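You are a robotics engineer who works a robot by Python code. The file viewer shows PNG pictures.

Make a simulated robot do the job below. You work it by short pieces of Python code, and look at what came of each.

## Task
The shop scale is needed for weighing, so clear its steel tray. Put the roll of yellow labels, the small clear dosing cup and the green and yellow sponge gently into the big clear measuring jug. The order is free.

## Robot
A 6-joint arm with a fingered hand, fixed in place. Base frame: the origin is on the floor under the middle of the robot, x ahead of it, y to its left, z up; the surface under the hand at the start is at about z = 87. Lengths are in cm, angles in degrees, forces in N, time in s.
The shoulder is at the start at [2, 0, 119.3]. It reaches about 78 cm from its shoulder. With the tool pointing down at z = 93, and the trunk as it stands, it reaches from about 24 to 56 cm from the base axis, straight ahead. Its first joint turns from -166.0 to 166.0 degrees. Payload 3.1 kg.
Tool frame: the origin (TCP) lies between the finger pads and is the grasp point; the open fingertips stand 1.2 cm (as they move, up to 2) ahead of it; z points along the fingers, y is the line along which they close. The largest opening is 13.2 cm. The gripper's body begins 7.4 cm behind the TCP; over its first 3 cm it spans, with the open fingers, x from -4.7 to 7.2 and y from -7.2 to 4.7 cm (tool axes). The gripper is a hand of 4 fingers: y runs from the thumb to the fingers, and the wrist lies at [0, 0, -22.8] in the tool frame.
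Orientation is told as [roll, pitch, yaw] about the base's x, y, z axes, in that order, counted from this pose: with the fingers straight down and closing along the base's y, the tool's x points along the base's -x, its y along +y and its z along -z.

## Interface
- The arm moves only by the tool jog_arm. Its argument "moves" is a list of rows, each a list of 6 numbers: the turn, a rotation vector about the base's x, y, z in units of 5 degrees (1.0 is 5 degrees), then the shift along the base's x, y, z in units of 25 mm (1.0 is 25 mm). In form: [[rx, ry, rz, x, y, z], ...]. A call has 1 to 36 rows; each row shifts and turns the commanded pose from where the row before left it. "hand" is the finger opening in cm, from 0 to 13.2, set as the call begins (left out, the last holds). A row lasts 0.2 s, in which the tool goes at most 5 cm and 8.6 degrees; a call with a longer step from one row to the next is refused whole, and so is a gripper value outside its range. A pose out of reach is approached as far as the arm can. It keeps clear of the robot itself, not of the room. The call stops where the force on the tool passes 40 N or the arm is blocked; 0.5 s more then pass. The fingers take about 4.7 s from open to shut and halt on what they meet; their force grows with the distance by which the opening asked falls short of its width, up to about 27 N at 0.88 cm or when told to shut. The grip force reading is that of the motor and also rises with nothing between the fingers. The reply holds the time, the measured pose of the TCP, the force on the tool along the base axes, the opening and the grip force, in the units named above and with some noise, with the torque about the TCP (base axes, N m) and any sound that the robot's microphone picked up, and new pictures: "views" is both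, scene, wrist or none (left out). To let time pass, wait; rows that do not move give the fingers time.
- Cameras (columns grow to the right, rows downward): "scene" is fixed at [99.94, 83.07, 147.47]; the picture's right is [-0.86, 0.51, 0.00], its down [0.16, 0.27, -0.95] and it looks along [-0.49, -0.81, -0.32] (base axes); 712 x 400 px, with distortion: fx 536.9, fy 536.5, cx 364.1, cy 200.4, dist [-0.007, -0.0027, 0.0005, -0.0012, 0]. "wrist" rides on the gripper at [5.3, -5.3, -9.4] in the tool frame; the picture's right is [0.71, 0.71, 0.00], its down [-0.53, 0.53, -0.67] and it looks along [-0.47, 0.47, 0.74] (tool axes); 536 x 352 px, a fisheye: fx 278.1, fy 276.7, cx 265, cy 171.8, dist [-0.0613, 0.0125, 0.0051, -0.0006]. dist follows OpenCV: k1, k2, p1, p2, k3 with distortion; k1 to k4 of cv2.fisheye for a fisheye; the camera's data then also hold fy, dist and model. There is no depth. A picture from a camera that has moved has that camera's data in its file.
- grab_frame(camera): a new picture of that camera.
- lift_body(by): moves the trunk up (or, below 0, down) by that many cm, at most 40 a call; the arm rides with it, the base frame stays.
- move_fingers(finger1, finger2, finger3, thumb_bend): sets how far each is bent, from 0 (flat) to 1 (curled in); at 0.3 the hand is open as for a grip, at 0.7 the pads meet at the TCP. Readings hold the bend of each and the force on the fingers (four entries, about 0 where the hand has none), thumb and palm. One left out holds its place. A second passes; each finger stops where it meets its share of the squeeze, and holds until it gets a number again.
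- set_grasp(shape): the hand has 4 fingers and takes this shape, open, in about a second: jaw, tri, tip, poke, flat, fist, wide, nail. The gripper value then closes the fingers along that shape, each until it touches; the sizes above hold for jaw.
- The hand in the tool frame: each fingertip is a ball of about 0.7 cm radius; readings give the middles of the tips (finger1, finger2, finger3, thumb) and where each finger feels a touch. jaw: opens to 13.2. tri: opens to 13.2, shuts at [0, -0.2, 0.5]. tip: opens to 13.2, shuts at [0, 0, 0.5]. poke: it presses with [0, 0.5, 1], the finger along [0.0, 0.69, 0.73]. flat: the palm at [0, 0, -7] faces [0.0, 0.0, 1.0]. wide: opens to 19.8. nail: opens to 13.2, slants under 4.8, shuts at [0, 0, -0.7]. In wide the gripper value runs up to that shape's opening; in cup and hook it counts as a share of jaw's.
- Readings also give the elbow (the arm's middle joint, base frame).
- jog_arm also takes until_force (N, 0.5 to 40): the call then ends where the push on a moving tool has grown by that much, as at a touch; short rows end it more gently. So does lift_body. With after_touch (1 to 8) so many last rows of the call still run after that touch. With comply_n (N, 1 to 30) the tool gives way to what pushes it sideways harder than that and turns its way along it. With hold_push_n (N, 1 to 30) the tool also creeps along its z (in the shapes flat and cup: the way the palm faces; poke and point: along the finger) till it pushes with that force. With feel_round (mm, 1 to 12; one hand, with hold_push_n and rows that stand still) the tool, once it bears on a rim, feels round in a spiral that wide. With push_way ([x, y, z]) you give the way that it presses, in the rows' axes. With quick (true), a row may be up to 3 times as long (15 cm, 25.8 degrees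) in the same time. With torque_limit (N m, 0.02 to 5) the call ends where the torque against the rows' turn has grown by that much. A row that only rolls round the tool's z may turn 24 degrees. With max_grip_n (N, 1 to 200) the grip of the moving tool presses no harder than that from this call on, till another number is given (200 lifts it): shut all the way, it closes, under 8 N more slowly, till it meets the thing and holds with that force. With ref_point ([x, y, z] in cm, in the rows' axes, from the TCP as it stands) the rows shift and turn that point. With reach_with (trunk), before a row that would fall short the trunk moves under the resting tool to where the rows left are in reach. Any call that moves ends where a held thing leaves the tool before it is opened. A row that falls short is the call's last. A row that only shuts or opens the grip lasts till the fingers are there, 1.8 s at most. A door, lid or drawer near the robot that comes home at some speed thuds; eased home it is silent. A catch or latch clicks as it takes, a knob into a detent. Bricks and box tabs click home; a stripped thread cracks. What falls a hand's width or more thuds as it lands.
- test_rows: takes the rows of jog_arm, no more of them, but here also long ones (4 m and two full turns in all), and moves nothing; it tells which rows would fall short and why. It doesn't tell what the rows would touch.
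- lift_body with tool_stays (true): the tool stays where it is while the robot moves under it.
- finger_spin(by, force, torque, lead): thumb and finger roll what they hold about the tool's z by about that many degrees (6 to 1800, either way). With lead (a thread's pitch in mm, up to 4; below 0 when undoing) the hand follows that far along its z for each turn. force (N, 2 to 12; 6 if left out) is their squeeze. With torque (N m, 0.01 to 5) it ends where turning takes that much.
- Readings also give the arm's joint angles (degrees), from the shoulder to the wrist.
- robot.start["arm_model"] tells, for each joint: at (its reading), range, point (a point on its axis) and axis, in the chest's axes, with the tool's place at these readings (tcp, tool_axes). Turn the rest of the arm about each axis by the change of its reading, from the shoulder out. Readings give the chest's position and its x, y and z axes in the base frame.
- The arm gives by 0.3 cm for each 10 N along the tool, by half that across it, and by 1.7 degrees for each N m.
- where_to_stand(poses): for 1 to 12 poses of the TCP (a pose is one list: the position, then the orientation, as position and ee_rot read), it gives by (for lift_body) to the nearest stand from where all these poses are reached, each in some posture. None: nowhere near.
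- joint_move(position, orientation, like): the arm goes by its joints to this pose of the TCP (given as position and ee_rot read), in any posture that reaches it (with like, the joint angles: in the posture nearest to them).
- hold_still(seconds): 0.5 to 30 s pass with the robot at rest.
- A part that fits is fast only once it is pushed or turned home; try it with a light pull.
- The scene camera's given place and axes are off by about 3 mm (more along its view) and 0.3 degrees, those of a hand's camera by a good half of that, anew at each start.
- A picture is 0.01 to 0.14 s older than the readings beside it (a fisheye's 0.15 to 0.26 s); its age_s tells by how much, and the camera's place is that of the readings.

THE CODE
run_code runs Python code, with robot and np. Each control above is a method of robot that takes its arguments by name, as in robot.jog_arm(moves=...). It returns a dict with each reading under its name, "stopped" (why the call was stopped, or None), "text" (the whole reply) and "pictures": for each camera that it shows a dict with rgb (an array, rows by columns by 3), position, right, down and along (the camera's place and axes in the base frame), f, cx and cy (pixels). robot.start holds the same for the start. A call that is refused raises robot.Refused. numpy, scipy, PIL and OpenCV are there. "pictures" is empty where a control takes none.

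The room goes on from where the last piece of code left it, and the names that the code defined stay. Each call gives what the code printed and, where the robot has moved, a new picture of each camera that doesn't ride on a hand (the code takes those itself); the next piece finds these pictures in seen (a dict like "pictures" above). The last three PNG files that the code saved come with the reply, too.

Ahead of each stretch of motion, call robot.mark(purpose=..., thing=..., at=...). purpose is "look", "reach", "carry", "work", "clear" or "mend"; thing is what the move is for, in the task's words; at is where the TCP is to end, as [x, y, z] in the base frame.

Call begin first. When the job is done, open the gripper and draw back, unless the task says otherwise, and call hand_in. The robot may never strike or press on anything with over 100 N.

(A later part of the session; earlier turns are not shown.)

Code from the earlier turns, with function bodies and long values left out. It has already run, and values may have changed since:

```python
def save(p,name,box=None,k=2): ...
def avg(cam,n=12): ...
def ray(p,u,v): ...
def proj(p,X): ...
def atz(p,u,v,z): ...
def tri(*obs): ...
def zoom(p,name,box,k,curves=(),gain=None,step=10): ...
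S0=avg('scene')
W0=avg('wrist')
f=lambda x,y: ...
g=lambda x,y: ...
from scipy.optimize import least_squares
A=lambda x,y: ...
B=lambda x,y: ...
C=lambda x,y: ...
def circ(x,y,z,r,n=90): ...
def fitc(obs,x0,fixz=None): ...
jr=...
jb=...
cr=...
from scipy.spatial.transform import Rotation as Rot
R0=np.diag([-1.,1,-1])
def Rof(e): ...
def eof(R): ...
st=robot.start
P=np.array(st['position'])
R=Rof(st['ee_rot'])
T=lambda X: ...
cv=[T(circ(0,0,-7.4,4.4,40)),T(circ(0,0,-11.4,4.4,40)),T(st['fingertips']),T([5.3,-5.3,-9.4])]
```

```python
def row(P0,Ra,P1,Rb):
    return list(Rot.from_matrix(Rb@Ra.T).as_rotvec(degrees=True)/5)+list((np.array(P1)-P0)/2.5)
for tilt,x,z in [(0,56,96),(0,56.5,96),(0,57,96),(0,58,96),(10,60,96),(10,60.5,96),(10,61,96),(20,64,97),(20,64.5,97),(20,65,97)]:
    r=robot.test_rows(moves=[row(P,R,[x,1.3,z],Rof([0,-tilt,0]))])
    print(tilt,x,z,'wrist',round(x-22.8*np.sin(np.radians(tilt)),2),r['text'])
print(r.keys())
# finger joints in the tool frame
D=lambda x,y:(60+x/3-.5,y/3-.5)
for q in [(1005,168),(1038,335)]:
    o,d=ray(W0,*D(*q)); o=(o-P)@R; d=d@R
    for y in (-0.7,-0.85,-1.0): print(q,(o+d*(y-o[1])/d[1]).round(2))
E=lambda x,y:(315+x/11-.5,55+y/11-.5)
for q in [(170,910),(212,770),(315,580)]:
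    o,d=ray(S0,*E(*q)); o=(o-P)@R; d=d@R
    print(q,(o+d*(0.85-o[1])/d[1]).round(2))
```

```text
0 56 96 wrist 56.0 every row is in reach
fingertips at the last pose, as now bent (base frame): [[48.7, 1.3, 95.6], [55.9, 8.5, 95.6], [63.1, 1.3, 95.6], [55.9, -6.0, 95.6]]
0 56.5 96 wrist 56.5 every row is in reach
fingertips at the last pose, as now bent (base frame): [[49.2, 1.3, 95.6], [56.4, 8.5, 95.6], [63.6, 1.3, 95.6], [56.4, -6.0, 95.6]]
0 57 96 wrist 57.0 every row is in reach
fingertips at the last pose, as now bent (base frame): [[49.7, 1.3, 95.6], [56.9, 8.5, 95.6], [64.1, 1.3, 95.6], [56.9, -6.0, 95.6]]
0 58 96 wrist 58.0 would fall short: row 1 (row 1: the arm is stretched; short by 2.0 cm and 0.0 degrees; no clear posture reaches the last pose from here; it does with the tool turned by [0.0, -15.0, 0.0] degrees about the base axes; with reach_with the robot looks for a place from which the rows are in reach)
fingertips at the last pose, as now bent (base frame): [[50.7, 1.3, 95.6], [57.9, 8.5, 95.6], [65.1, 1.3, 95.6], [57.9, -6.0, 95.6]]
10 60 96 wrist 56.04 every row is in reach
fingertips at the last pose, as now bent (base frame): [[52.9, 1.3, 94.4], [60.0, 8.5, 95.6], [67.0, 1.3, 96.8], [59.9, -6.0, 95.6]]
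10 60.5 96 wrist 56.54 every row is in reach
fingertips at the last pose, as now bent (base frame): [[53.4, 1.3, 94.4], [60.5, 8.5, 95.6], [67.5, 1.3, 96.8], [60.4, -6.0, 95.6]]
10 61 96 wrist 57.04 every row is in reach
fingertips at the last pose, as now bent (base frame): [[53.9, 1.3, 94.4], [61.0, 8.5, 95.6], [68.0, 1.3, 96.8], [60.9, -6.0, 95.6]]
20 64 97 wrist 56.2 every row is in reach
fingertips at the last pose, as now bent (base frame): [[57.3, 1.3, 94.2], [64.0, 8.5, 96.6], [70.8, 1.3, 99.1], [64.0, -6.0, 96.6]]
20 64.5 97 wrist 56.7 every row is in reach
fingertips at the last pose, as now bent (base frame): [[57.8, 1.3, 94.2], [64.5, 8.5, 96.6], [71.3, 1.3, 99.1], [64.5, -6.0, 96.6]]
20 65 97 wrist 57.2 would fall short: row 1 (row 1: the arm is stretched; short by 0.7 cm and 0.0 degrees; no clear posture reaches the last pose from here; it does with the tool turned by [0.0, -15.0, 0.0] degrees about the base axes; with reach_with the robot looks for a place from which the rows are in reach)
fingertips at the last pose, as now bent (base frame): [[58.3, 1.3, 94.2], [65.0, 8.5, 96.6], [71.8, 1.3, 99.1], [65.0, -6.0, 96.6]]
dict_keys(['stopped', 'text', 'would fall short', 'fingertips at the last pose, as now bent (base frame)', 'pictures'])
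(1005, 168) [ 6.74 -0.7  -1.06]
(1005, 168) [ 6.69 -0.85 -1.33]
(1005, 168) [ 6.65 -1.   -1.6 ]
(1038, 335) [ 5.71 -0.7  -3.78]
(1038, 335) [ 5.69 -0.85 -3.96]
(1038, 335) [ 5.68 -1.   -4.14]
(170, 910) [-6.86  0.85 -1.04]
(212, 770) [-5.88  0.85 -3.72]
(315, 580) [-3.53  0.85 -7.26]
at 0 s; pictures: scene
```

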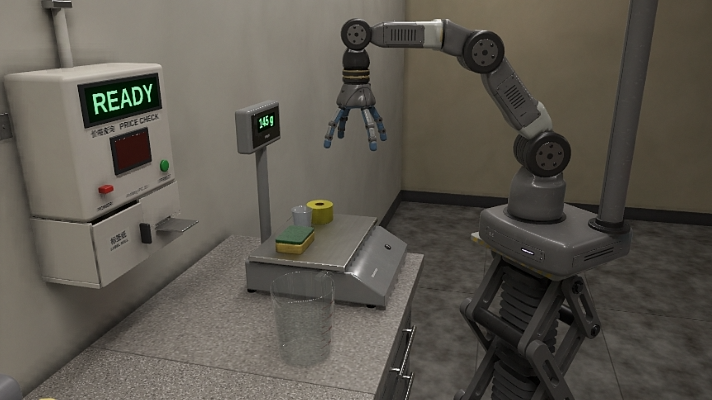

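```python
zoom(S0,'a.png',(130,90,300,260),6)
zoom(W0,'c.png',(0,0,140,352),4,step=20)
print('counter edge',[atz(S0,*f(*q),87).round(1) for q in [(1020,422),(790,1090),(60,328)]])
from scipy.spatial.transform import Slerp
from scipy.ndimage import gaussian_filter1d
def Rt(tilt,az,yaw):
    # fingers lean by tilt toward azimuth az, after a yaw about the vertical
    ax=np.array([np.sin(np.radians(az)),-np.cos(np.radians(az)),0])
    return Rot.from_rotvec(ax*tilt,degrees=True).as_matrix()@Rof([0,0,yaw])
print(eof(Rt(21,0,0)))
last=robot.start
def pose(r=None):
    r=r or last; return np.array(r['position'],float),Rof(r['ee_rot'])
def plan(wps,v=3.2,w=7.8,start=None,smooth=0.8,ease=2.0):
    P0,Ra=start or pose()
    Ps=[P0]+[np.array(p,float) for p,_ in wps]; Rs=Rot.from_matrix([Ra]+[r for _,r in wps])
    ts=[0]
    for i in range(1,len(Ps)):
        ts.append(ts[-1]+max(np.linalg.norm(Ps[i]-Ps[i-1])/v,np.degrees((Rs[i]*Rs[i-1].inv()).magnitude())/w,1e-3))
    L=ts[-1]; tt=np.linspace(0,L,1001)
    PP=np.stack([np.interp(tt,ts,[p[k] for p in Ps]) for k in range(3)],1)
    if smooth and len(wps)>1:
        ext=np.vstack([2*PP[0]-PP[:0:-1],PP,2*PP[-1]-PP[-2::-1]])
        PP=gaussian_filter1d(ext,min(smooth/L*1000,200),axis=0)[1000:2001]
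    n=1
    while True:
        sp=np.minimum(1,np.minimum(np.arange(1,n+1),np.arange(n,0,-1))/(ease+1))
        if sp.sum()>=L: break
        n+=1
    s=np.concatenate([[0],np.cumsum(sp)])/sp.sum()*L; s=s.clip(0,L)
    sl=Slerp(ts,Rs)(s).as_matrix(); Q=np.stack([np.interp(s,tt,PP[:,k]) for k in range(3)],1)
    return [[float(x) for x in row(Q[i],sl[i],Q[i+1],sl[i+1])] for i in range(n)],Q,sl
def show(r):
    for k in ('stopped','t','position','ee_rot','force','wrist_torque','finger_gap','grasp_force','bend','finger forces','fingertips','joint angles','chest position'): print(k,r.get(k))
    for k in r:
        if k not in robot.start: print(k,r[k])
def go(rows,**kw):
    global last
    last=robot.jog_arm(moves=rows,**kw); show(last); return last
def wr(Q,sl): return np.linalg.norm(Q-22.8*sl[:,:,2]-np.array([2.06,-0.1,119.4]),axis=1).round(1)
rows,Q,sl=plan([([61.8,1.3,107.5],Rt(22,0,0))])
print(len(rows),wr(Q,sl),robot.test_rows(moves=rows)['text'])
```

```text
counter edge [array([ 17. , -23.8,  87. ]), array([57.8, 17.4, 87. ]), array([ 57.7, -64. ,  87. ])]
[  0. -21.   0.]
13 [50.3 50.1 49.8 49.4 49.2 49.  49.  49.2 49.5 49.9 50.5 51.2 51.7 52. ] every row is in reach
fingertips at the last pose, as now bent (base frame): [[55.2, 1.3, 104.4], [61.9, 8.5, 107.1], [68.5, 1.3, 109.8], [61.9, -6.0, 107.1]]
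at 0 s; pictures: scene, a.png, c.png
```

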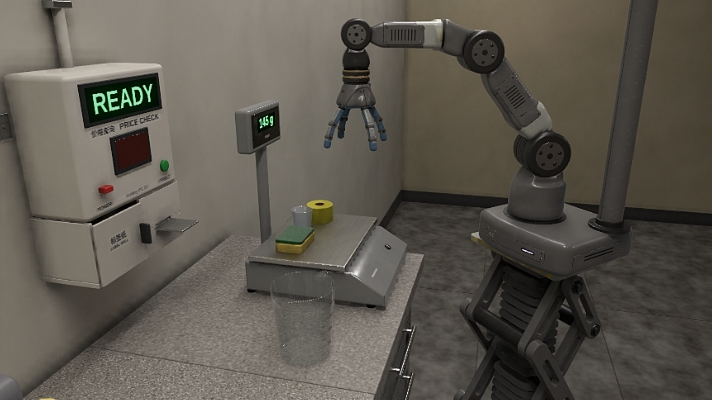

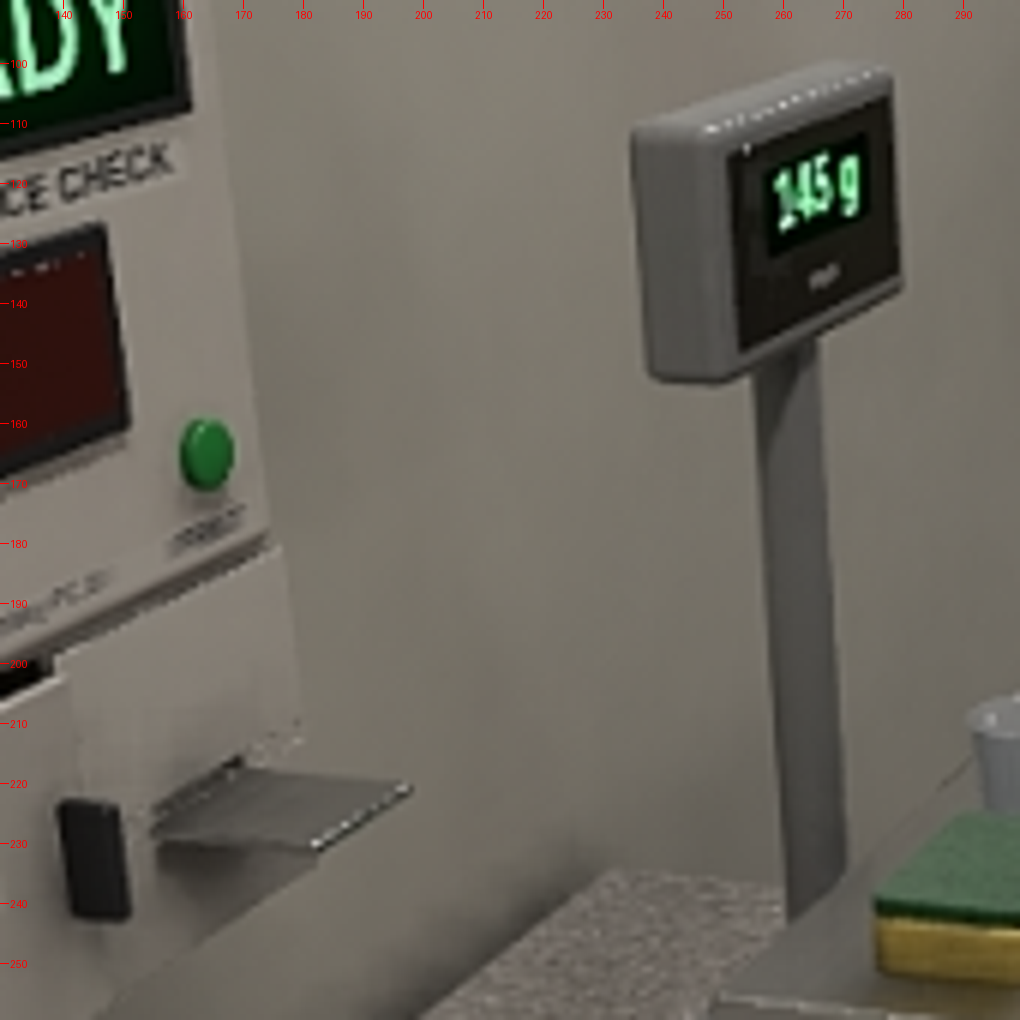

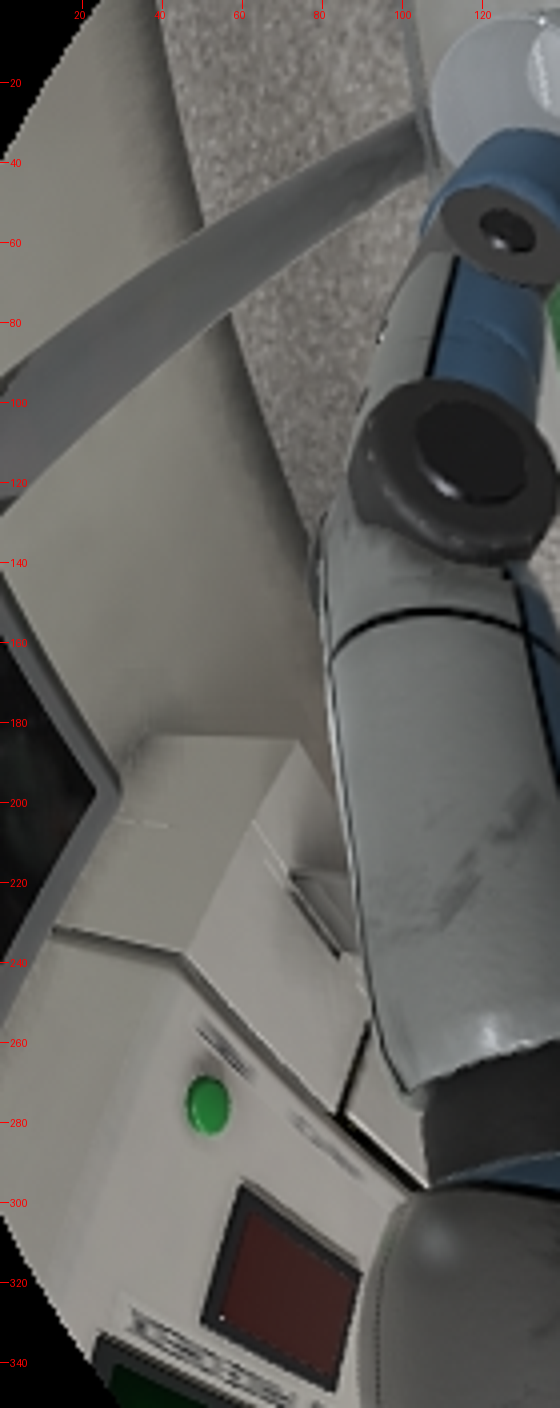

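```python
print('display corner',tri((S0,130+738/6-.5,90+352/6-.5),(W0,96/4-.5,793/4-.5)))
print('green button',tri((S0,130+207/6-.5,90+455/6-.5),(W0,208/4-.5,1105/4-.5)))
print('shelf',tri((S0,130+242/6-.5,90+763/6-.5),(W0,292/4-.5,875/4-.5)))
robot.mark(purpose='reach',thing='big clear measuring jug',at=[64.2,1.3,101.2])
last=robot.set_grasp(shape='tip'); print(last['text'])
rows,Q,sl=plan([([61.8,1.3,107.5],Rt(22,0,0))])
go(rows)
W1=avg('wrist');S1=avg('scene')
cv=[circ(64.4,1.3,101.4,5.8),circ(64.4,1.3,87,4.9)]
zoom(W1,'c.png',(60,0,480,300),3,cv,step=20)
zoom(W1,'d.png',(110,0,420,240),4,step=20,gain=(90,230))
zoom(S1,'a.png',(240,170,390,380),6,gain=(0,190))
```

```text
display corner (array([ 60.66, -31.45, 120.31]), [0.16, 0.16])
green button (array([ 80.95, -25.94, 120.35]), [0.18, 0.18])
shelf (array([ 80.86, -26.57, 109.07]), [0.03, 0.03])
t: 0.9
position: [40.57, -19.72, 122.43]
ee_rot: [0.0, -0.1, 0.0]
force: [-0.6, 0.4, 0.5]
wrist_torque: [0.02, 0.0, -0.01]
finger_gap: 13.19
grasp_force: 0.0
shape: tip
bend: [0.07, 0.3, 0.07, 0.23]
finger forces: [0.1, 0.1, 0.0, 0.0, 0.0, 0.0]
fingertips: [[9.34, 0.07, -0.76], [-0.02, 7.18, 0.53], [-9.49, -0.04, -0.74], [0.0, -7.3, 0.53]]
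joint angles: [27.2, 29.0, 0.0, 60.5, 0.0, 90.6, -117.1]
elbow: [16.28, -7.59, 141.49]
trunk travel left (down, up): [-31.7, 6.8]
chest position: [0.19, -0.07, 119.36]
chest axes: [[1.0, 0.0, -0.0011], [0.0, 1.0, -0.0002], [0.0011, 0.0002, 1.0]]
stopped None
t 4.0
position [61.67, 1.54, 107.41]
ee_rot [-0.1, -21.7, -0.3]
force [-0.3, 0.9, -0.1]
wrist_torque [-0.03, 0.02, 0.01]
finger_gap 13.17
grasp_force 0.2
bend [0.06, 0.3, 0.06, 0.3]
finger forces [0.0, 0.0, 0.1, 0.1, 0.1, 0.0]
fingertips [[9.62, 0.04, -0.9], [-0.02, 7.18, 0.53], [-9.65, 0.01, -0.89], [0.0, -7.3, 0.53]]
joint angles [-1.6, 53.7, 0.0, 51.7, -0.8, 52.8, -87.9]
chest position [0.23, 0.1, 119.16]
joints allow a turn about the tool's z of [260.0, -80.0]
at 4 s; pictures: scene, c.png, d.png, a.png
```

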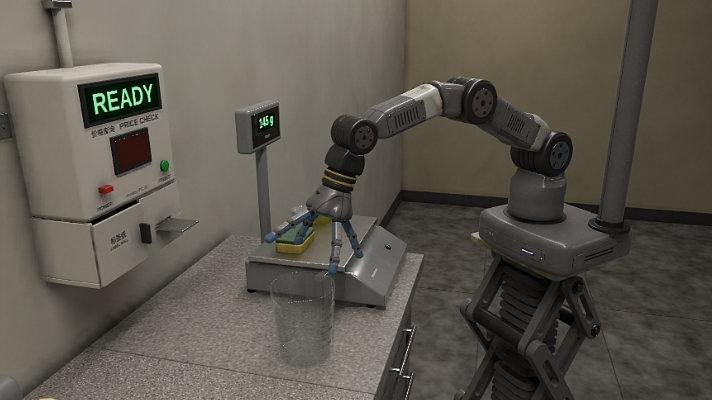

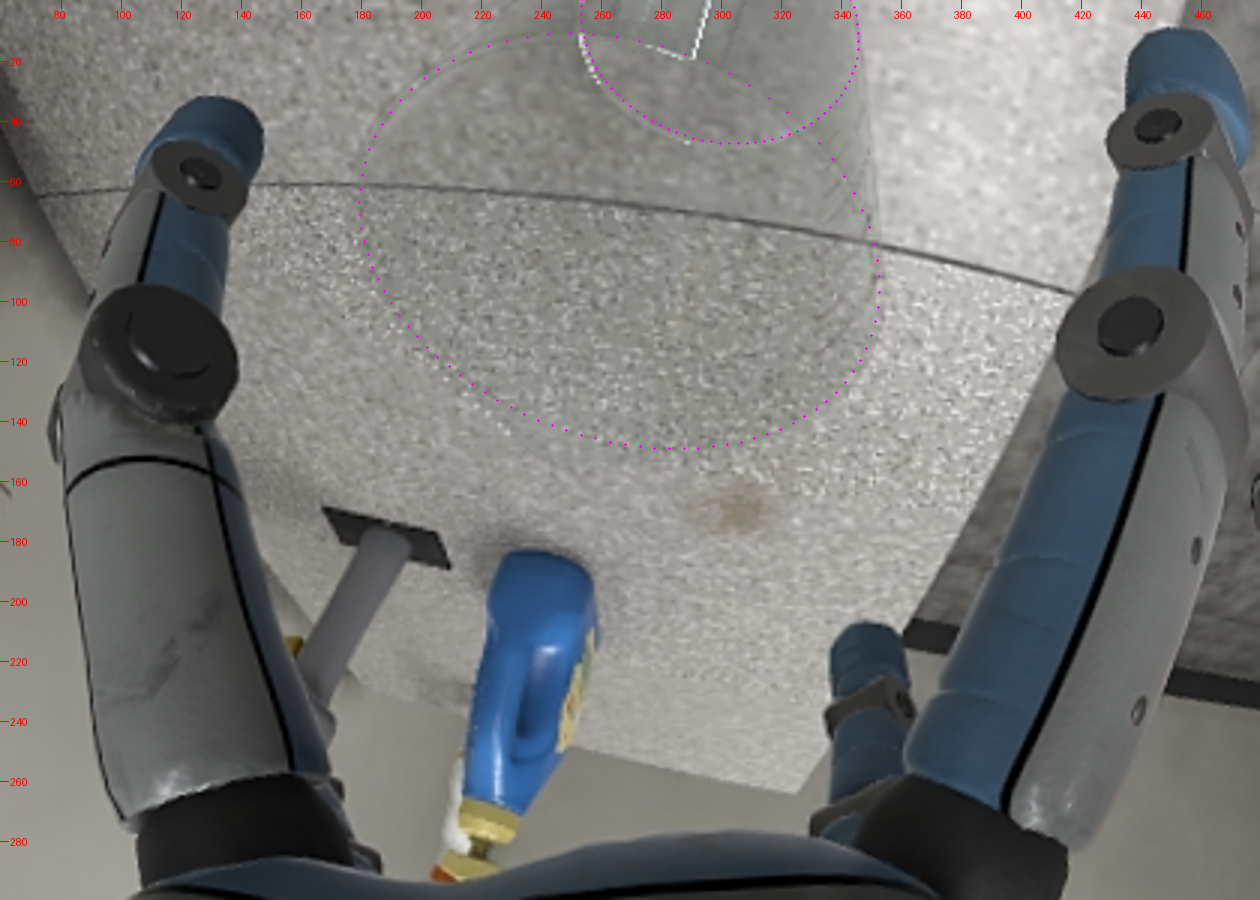

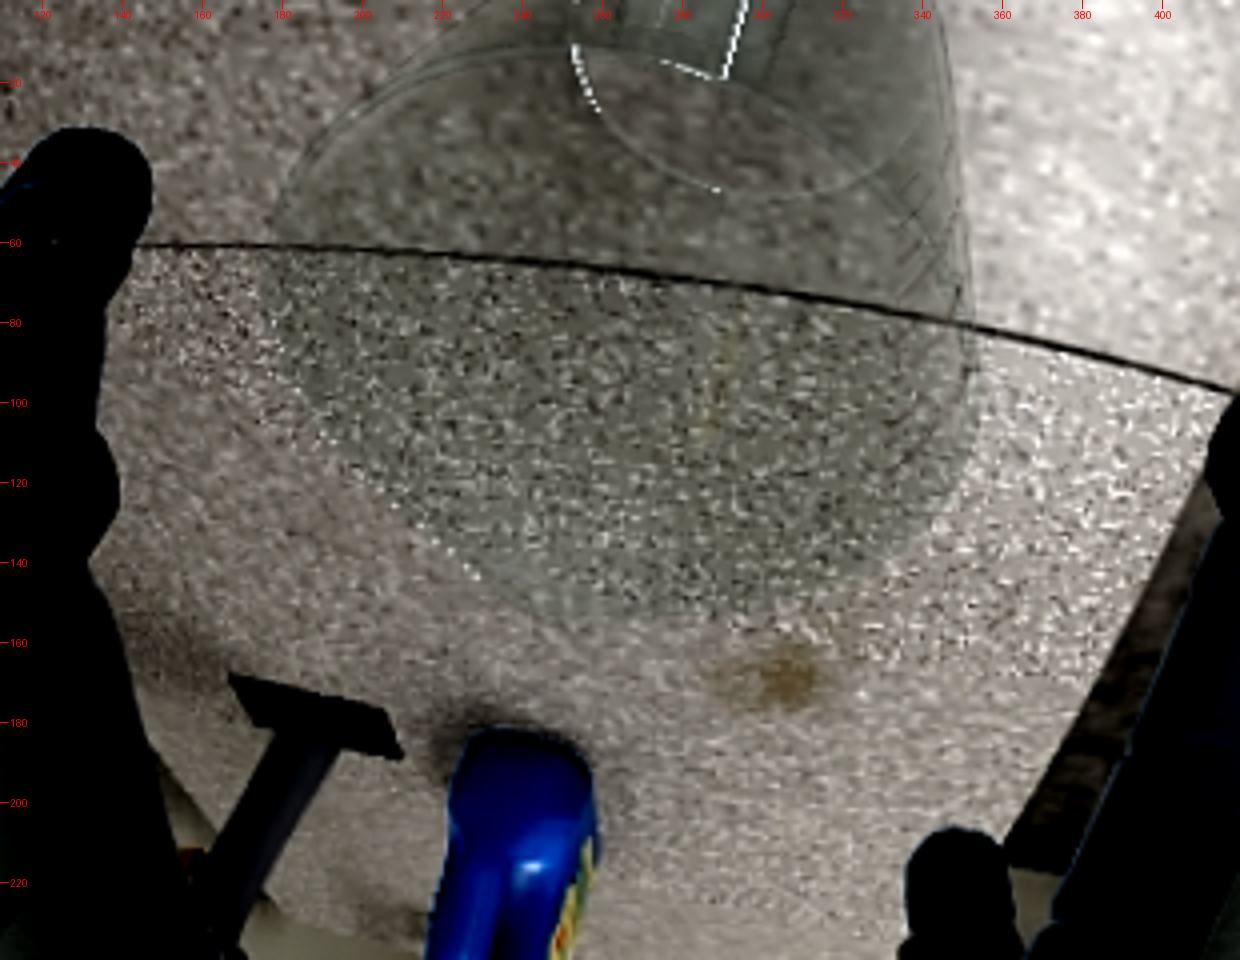

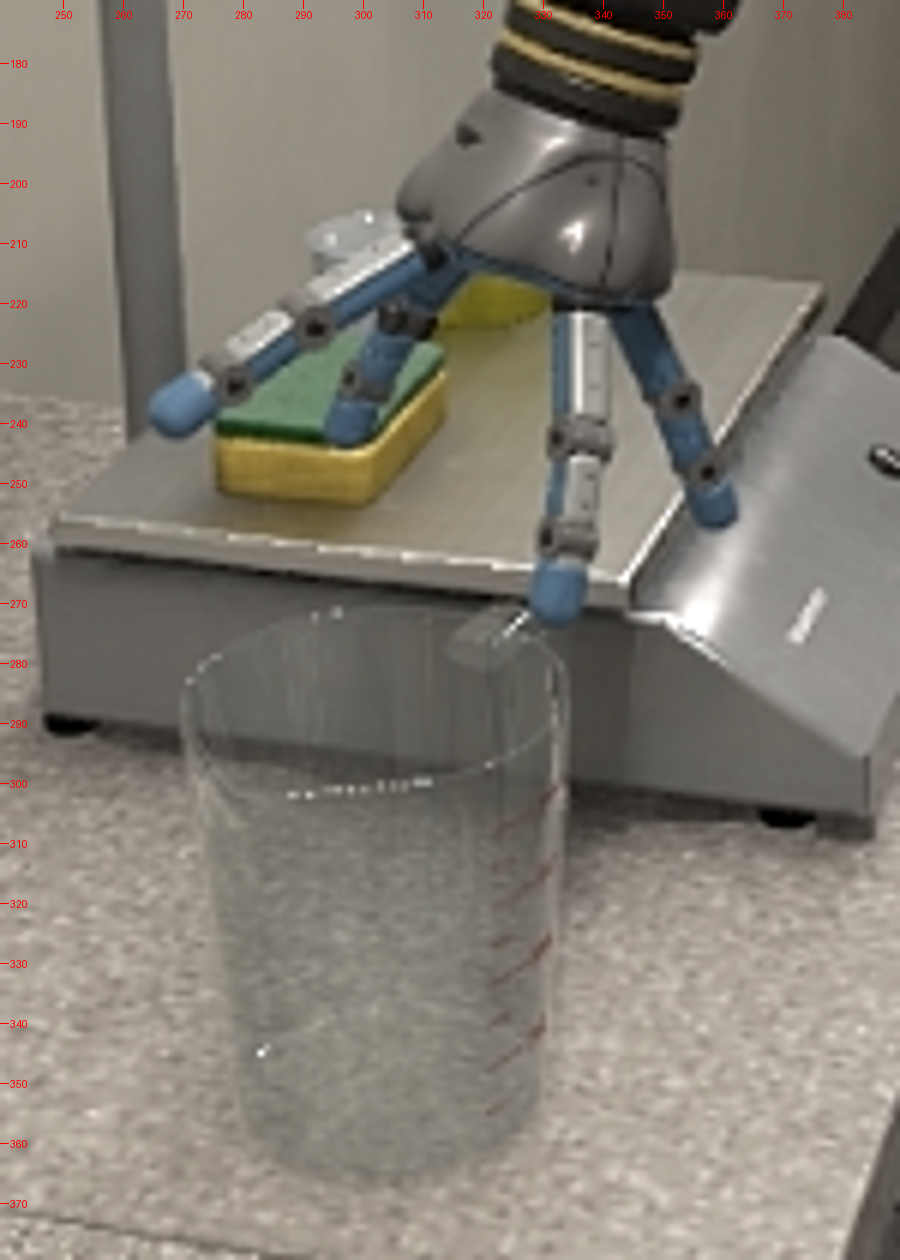

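```python
Z=lambda box,k:(lambda x,y:(box[0]+x/k-.5,box[1]+y/k-.5))
F=Z((110,0),4)
o1=[(W1,F(*q)) for q in [(270,230),(300,160),(360,105),(450,60),(560,43),(665,61),(720,79),(830,140),(900,205),(960,290),(978,400),(960,490),(900,560),(800,605),(290,370),(340,460)]]
o0=[(W0,C(*q)) for q in [(848,1002),(920,1023),(951,1042),(987,1110),(655,1110),(740,1012),(940,1175),(700,1172)]]
os_=[(S0,B(*q)) for q in [(155,275),(185,213),(305,146),(415,121),(700,160),(778,260),(775,300),(662,371),(550,405),(440,414)]]
print(fitc(o1+o0,[64,1,101,6]),fitc(o1+o0+os_,[64,1,101,6]),fitc(o1,[64,1,101,6],101.4),fitc(os_,[64,1,101,6],101.4))
print(fitc([(W1,F(*q)) for q in [(575,50),(598,110),(650,160),(717,190),(790,198),(860,182),(920,125)]],[64,1,87,5],87.3))
```

```text
(array([ 64.73,   1.42, 101.37,   6.07]), np.float64(0.19)) (array([ 64.55,   1.39, 101.45,   5.94]), np.float64(0.44)) (array([ 64.69,   1.45, 101.4 ,   6.08]), np.float64(0.12)) (array([ 64.37,   1.37, 101.4 ,   5.78]), np.float64(0.16))
(array([64.59,  1.36, 87.3 ,  4.81]), np.float64(0.04))
at 4 s; pictures: none, as the robot has not moved
```

```python
rows,Q,sl=plan([([64.2,1.45,101.15],Rt(22,0,0))],v=1.6)
go(rows)
go([[0]*6]*3,hand=10.5,max_grip_n=12)
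W2=avg('wrist',6);S2=avg('scene',6)
zoom(W2,'c.png',(60,0,480,300),3,step=20)
zoom(S2,'a.png',(240,200,390,380),6,gain=(0,190))
```

```text
stopped None
t 6.6
position [64.15, 1.14, 101.29]
ee_rot [0.1, -22.2, 0.3]
force [0.4, -0.1, -0.6]
wrist_torque [0.07, 0.02, -0.02]
finger_gap 13.17
grasp_force 0.1
bend [0.06, 0.3, 0.06, 0.3]
finger forces [0.0, 0.1, 0.1, 0.0, 0.1, 0.0]
fingertips [[9.62, 0.04, -0.9], [-0.02, 7.18, 0.53], [-9.65, 0.01, -0.89], [0.0, -7.3, 0.53]]
joint angles [-1.0, 66.8, 0.0, 39.6, -0.2, 51.3, -89.2]
chest position [0.24, 0.09, 119.16]
joints allow a turn about the tool's z of [260.0, -80.0]
stopped None
t 8.1
position [64.18, 1.14, 101.29]
ee_rot [0.0, -22.2, 0.4]
force [-0.1, 0.7, -0.1]
wrist_torque [-0.05, 0.02, 0.0]
finger_gap 11.69
grasp_force 11.5
bend [0.21, 0.36, 0.21, 0.35]
finger forces [0.0, 10.6, 0.0, 0.0, 10.2, 0.0]
fingertips [[8.15, 0.02, 0.07], [0.0, 6.29, 0.73], [-8.22, 0.04, 0.09], [0.0, -6.24, 0.59]]
joint angles [-1.0, 66.9, 0.0, 39.5, -0.3, 51.3, -89.2]
chest position [0.25, 0.1, 119.16]
mean force [0.18, 0.42, 0.27]
touch [None, [0.0, 5.92, 0.42], None, [0.0, -5.88, 0.03]]
joints allow a turn about the tool's z of [260.0, -80.0]
at 8 s; pictures: scene, c.png, a.png
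```

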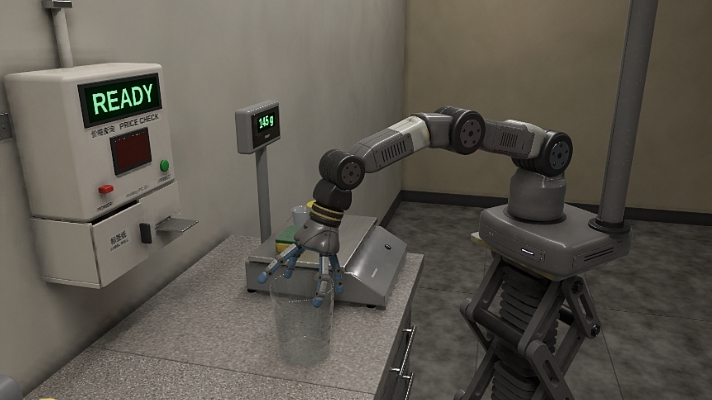

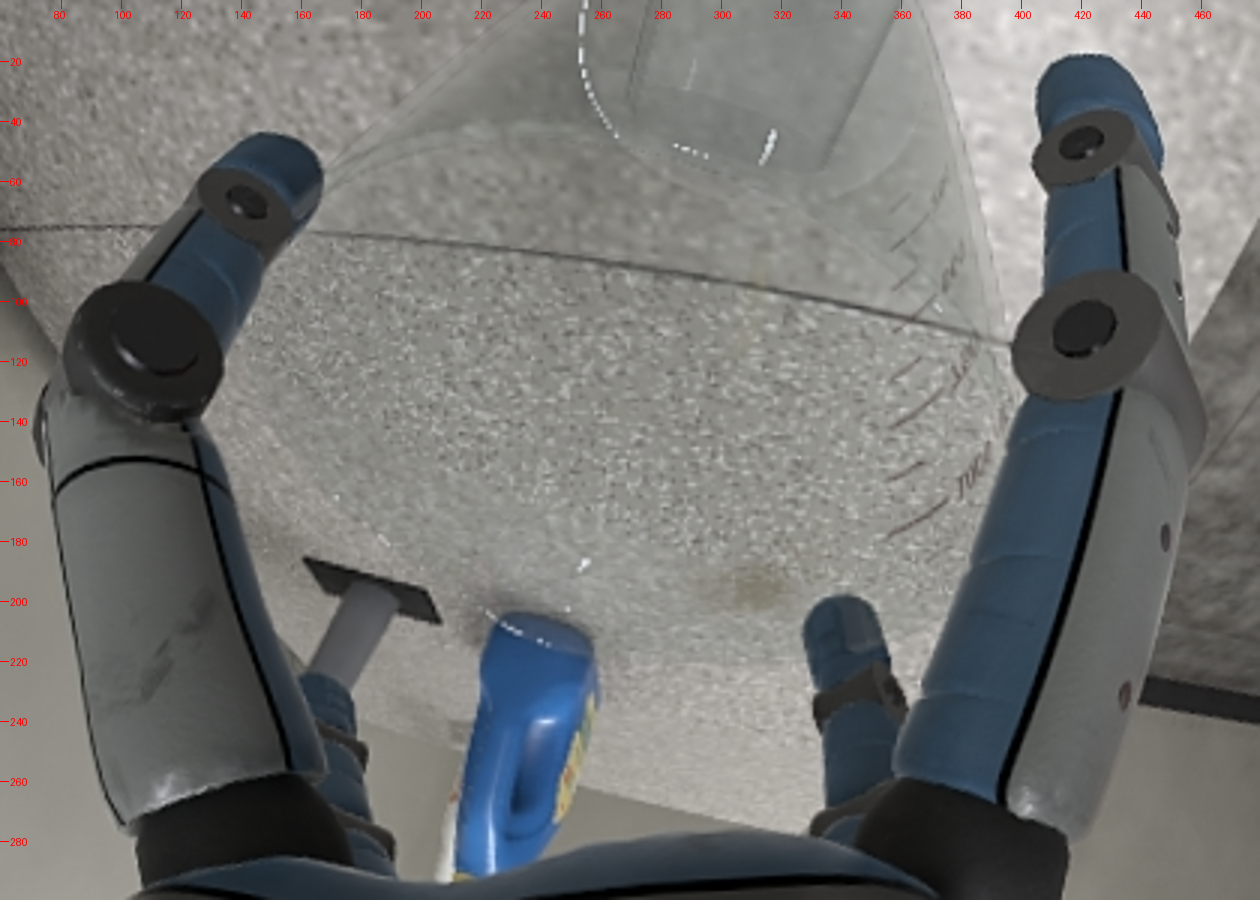

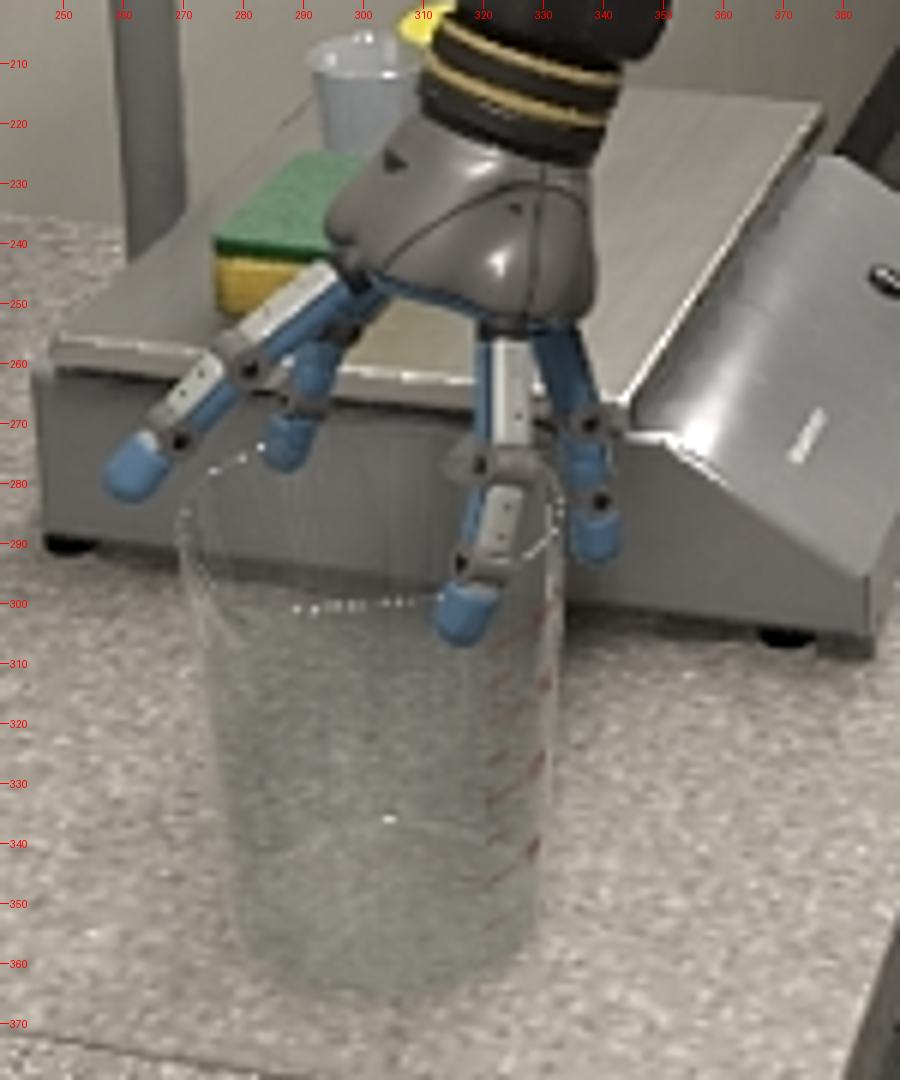

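```python
robot.mark(purpose='carry',thing='big clear measuring jug',at=[60.4,1.15,101.3])
def sh(*ds): return [[0,0,0]+[x/2.5 for x in d] for d in ds]
go(sh((0,0,.35),(-.15,0,.45),(-.6,0,.2),(-.9,0,0),(-.9,0,0),(-.75,0,-.1),(-.4,0,-.25),(-.1,0,-.3),(0,0,-.22),(0,0,-.15),(0,0,0),(0,0,0),(0,0,0)))
W3=avg('wrist',6);S3=avg('scene',6)
cv=[circ(60.7,1.25,101.4,5.9),circ(60.7,1.25,87.3,4.8)]
zoom(W3,'c.png',(60,0,480,300),3,cv,step=20)
zoom(S3,'a.png',(250,200,400,380),6,cv,gain=(0,190))
```

```text
stopped None
t 10.9
position [60.45, 1.07, 101.35]
ee_rot [0.0, -22.2, 0.4]
force [-0.9, 0.3, -0.2]
wrist_torque [0.03, -0.03, 0.01]
finger_gap 11.92
grasp_force 11.9
bend [0.28, 0.36, 0.28, 0.34]
finger forces [0.0, 9.5, 0.0, 0.0, 9.7, 0.1]
fingertips [[7.52, 0.07, 0.37], [-0.04, 6.18, 0.68], [-7.46, 0.02, 0.42], [0.0, -6.32, 0.58]]
joint angles [-1.1, 54.4, 0.0, 64.3, -0.3, 39.0, -89.1]
chest position [0.24, 0.08, 119.16]
mean force [-0.14, -0.08, -0.48]
touch [None, [-0.03, 5.78, 0.4], None, [0.06, -5.91, 0.29]]
joints allow a turn about the tool's z of [260.0, -80.0]
at 11 s; pictures: scene, c.png, a.png
```

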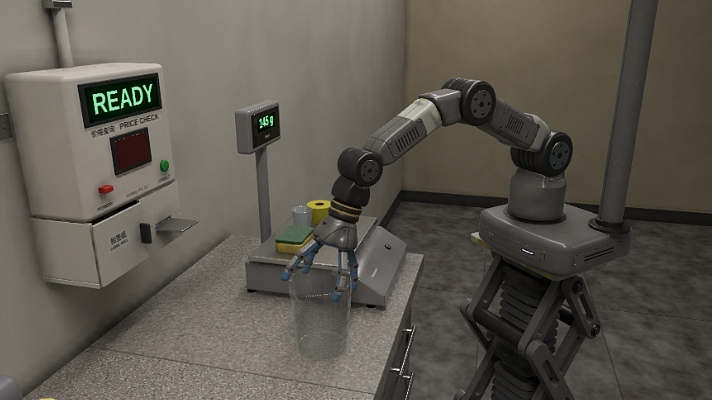

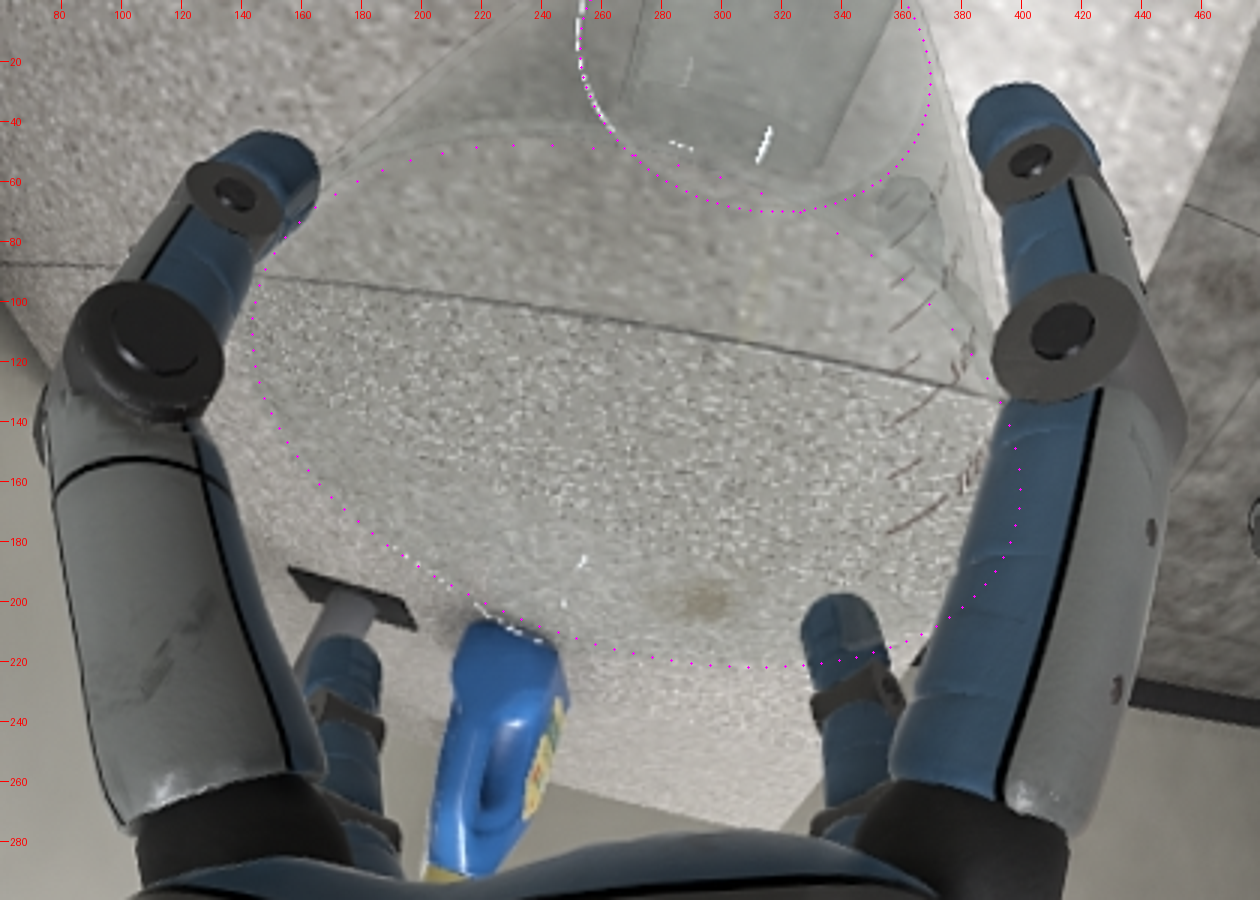

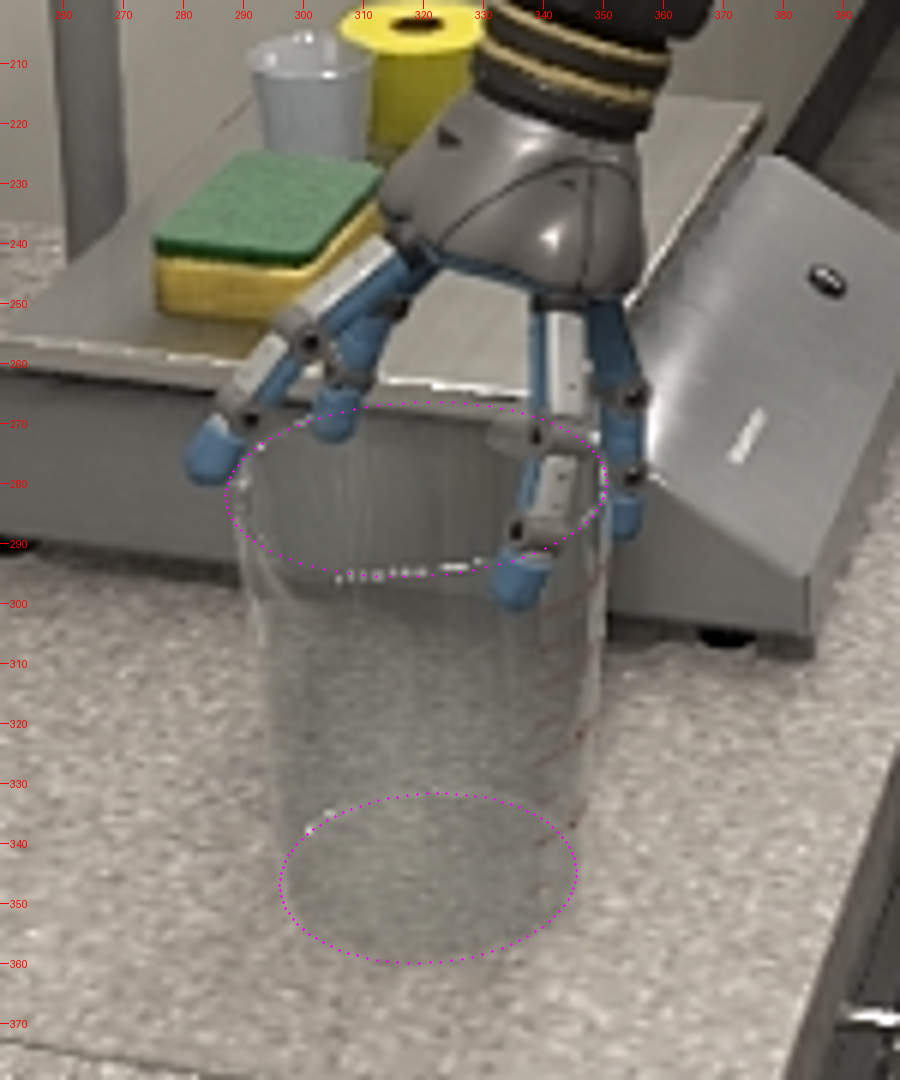

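```python
CMD=[np.array([60.53,1.15,101.25]),Rof([0.1,-22.3,0.35])]
def mv(wps,v=3.2,w=7.8,smooth=0.8,ease=2.0,pre=0,post=0,dry=False,**kw):
    rows,Q,sl=plan(wps,v,w,tuple(CMD),smooth,ease)
    rows=[[0]*6]*pre+rows+[[0]*6]*post
    t=robot.test_rows(moves=rows)
    print(len(rows),'rows; wrist max',wr(Q,sl).max(),t['text'].split('\n')[0])
    if dry or t['would fall short']: return Q,sl
    r=go(rows,**kw)
    if r['stopped']: CMD[0],CMD[1]=pose(r)
    else: CMD[0],CMD[1]=Q[-1],sl[-1]
    return Q,sl
robot.mark(purpose='clear',thing='big clear measuring jug',at=[57.5,0.5,108])
last=robot.set_grasp(shape='jaw'); show(last)
print(robot.test_rows(moves=[[0]*6])['would fall short'])
mv([([58.8,1.15,105.3],Rt(22,0,0)),([57.3,0.0,108.5],Rt(19,0,-3))],v=2.6,ease=1)
robot.mark(purpose='reach',thing='roll of yellow labels',at=[38.6,-39.4,101.8])
mv([([50,-20,111],Rt(9,-20,-30)),([38.4,-39.0,107.0],Rt(2,-45,-58))],hand=5.2)
W4=avg('wrist');S4=avg('scene')
cv=[circ(41.4,-37.6,101.7,3.5),circ(41.4,-37.6,101.7,1.2,30),circ(41.4,-37.6,97.3,3.5),circ(48.85,-33.2,103.0,2.65)]
zoom(W4,'c.png',(60,0,480,300),3,cv,step=20)
zoom(S4,'a.png',(270,130,380,260),9,cv,gain=(0,190))
```

```text
stopped None
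t 11.8
position [60.46, 1.09, 101.34]
ee_rot [0.1, -22.2, 0.4]
force [0.1, 0.3, 0.1]
wrist_torque [-0.02, -0.03, 0.01]
finger_gap 13.12
grasp_force 0.1
bend [0.3, 0.3, 0.3, 0.3]
finger forces [0.0, 0.0, 0.0, 0.1, 0.1, 0.1]
fingertips [[7.26, 0.01, 0.57], [-0.04, 7.26, 0.65], [-7.31, -0.02, 0.52], [0.03, -7.23, 0.57]]
joint angles [-1.1, 54.4, 0.0, 64.2, -0.3, 39.1, -89.1]
chest position [0.24, 0.09, 119.16]
Traceback (most recent call last):
  File "code12", line 15, in <module>
    print(robot.test_rows(moves=[[0]*6])['would fall short'])
          ~~~~~~~~~~~~~~~~~~~~~~~~~~~~~~^^^^^^^^^^^^^^^^^^^^
KeyError: 'would fall short'
at 12 s; pictures: scene
```

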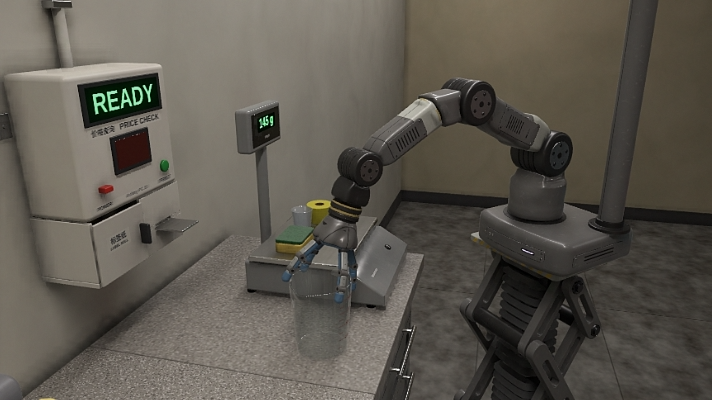

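```python
def mv(wps,v=3.2,w=7.8,smooth=0.8,ease=2.0,pre=0,post=0,dry=False,**kw):
    rows,Q,sl=plan(wps,v,w,tuple(CMD),smooth,ease)
    rows=[[0]*6]*pre+rows+[[0]*6]*post
    t=robot.test_rows(moves=rows)
    print(len(rows),'rows; wrist max',wr(Q,sl).max(),t['text'].split('\n')[0])
    if dry: return Q,sl
    assert not t.get('would fall short')
    r=go(rows,**kw)
    if r['stopped']: CMD[0],CMD[1]=pose(r)
    else: CMD[0],CMD[1]=Q[-1],sl[-1]
    return Q,sl
robot.mark(purpose='clear',thing='big clear measuring jug',at=[57.3,0,108.5])
mv([([58.8,1.15,105.3],Rt(22,0,0)),([57.3,0.0,108.5],Rt(19,0,-3))],v=2.6,ease=1)
robot.mark(purpose='reach',thing='roll of yellow labels',at=[38.6,-39.4,101.8])
mv([([50,-20,111],Rt(9,-20,-30)),([38.4,-39.0,107.0],Rt(2,-45,-58))],hand=5.2)
W4=avg('wrist');S4=avg('scene')
cv=[circ(41.4,-37.6,101.7,3.5),circ(41.4,-37.6,101.7,1.2,30),circ(41.4,-37.6,97.3,3.5),circ(48.85,-33.2,103.0,2.65)]
zoom(W4,'c.png',(60,0,480,300),3,cv,step=20)
zoom(S4,'a.png',(270,130,380,260),9,cv,gain=(0,190))
```

```text
5 rows; wrist max 49.9 every row is in reach
stopped None
t 13.3
position [57.14, 0.03, 108.68]
ee_rot [1.0, -18.8, -3.0]
force [-0.7, -0.1, 0.2]
wrist_torque [0.01, -0.02, 0.0]
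finger_gap 13.18
grasp_force 0.0
bend [0.3, 0.3, 0.3, 0.3]
finger forces [0.0, 0.1, 0.1, 0.0, 0.0, 0.0]
fingertips [[7.26, 0.01, 0.57], [-0.04, 7.26, 0.65], [-7.31, -0.02, 0.52], [0.01, -7.14, 0.54]]
joint angles [0.1, 42.9, 0.0, 68.5, 0.0, 49.6, -87.2]
chest position [0.22, 0.08, 119.16]
joints allow a turn about the tool's z of [260.0, -80.0]
16 rows; wrist max 53.5 every row is in reach
stopped None
t 17.5
position [38.34, -38.81, 107.13]
ee_rot [0.4, -1.7, -58.1]
force [-0.1, 0.1, -0.2]
wrist_torque [-0.01, -0.03, 0.0]
finger_gap 5.11
grasp_force 0.1
bend [0.54, 0.54, 0.54, 0.55]
finger forces [0.1, 0.0, 0.0, 0.1, 0.0, 0.0]
fingertips [[3.24, -0.02, 0.52], [-0.05, 3.31, 0.52], [-3.17, 0.03, 0.5], [0.05, -3.32, 0.52]]
joint angles [47.0, 58.3, 0.0, 40.4, 0.1, 79.4, -78.9]
chest position [0.16, 0.02, 119.27]
joints allow a turn about the tool's z of [250.0, -90.0]
at 18 s; pictures: scene, c.png, a.png
```

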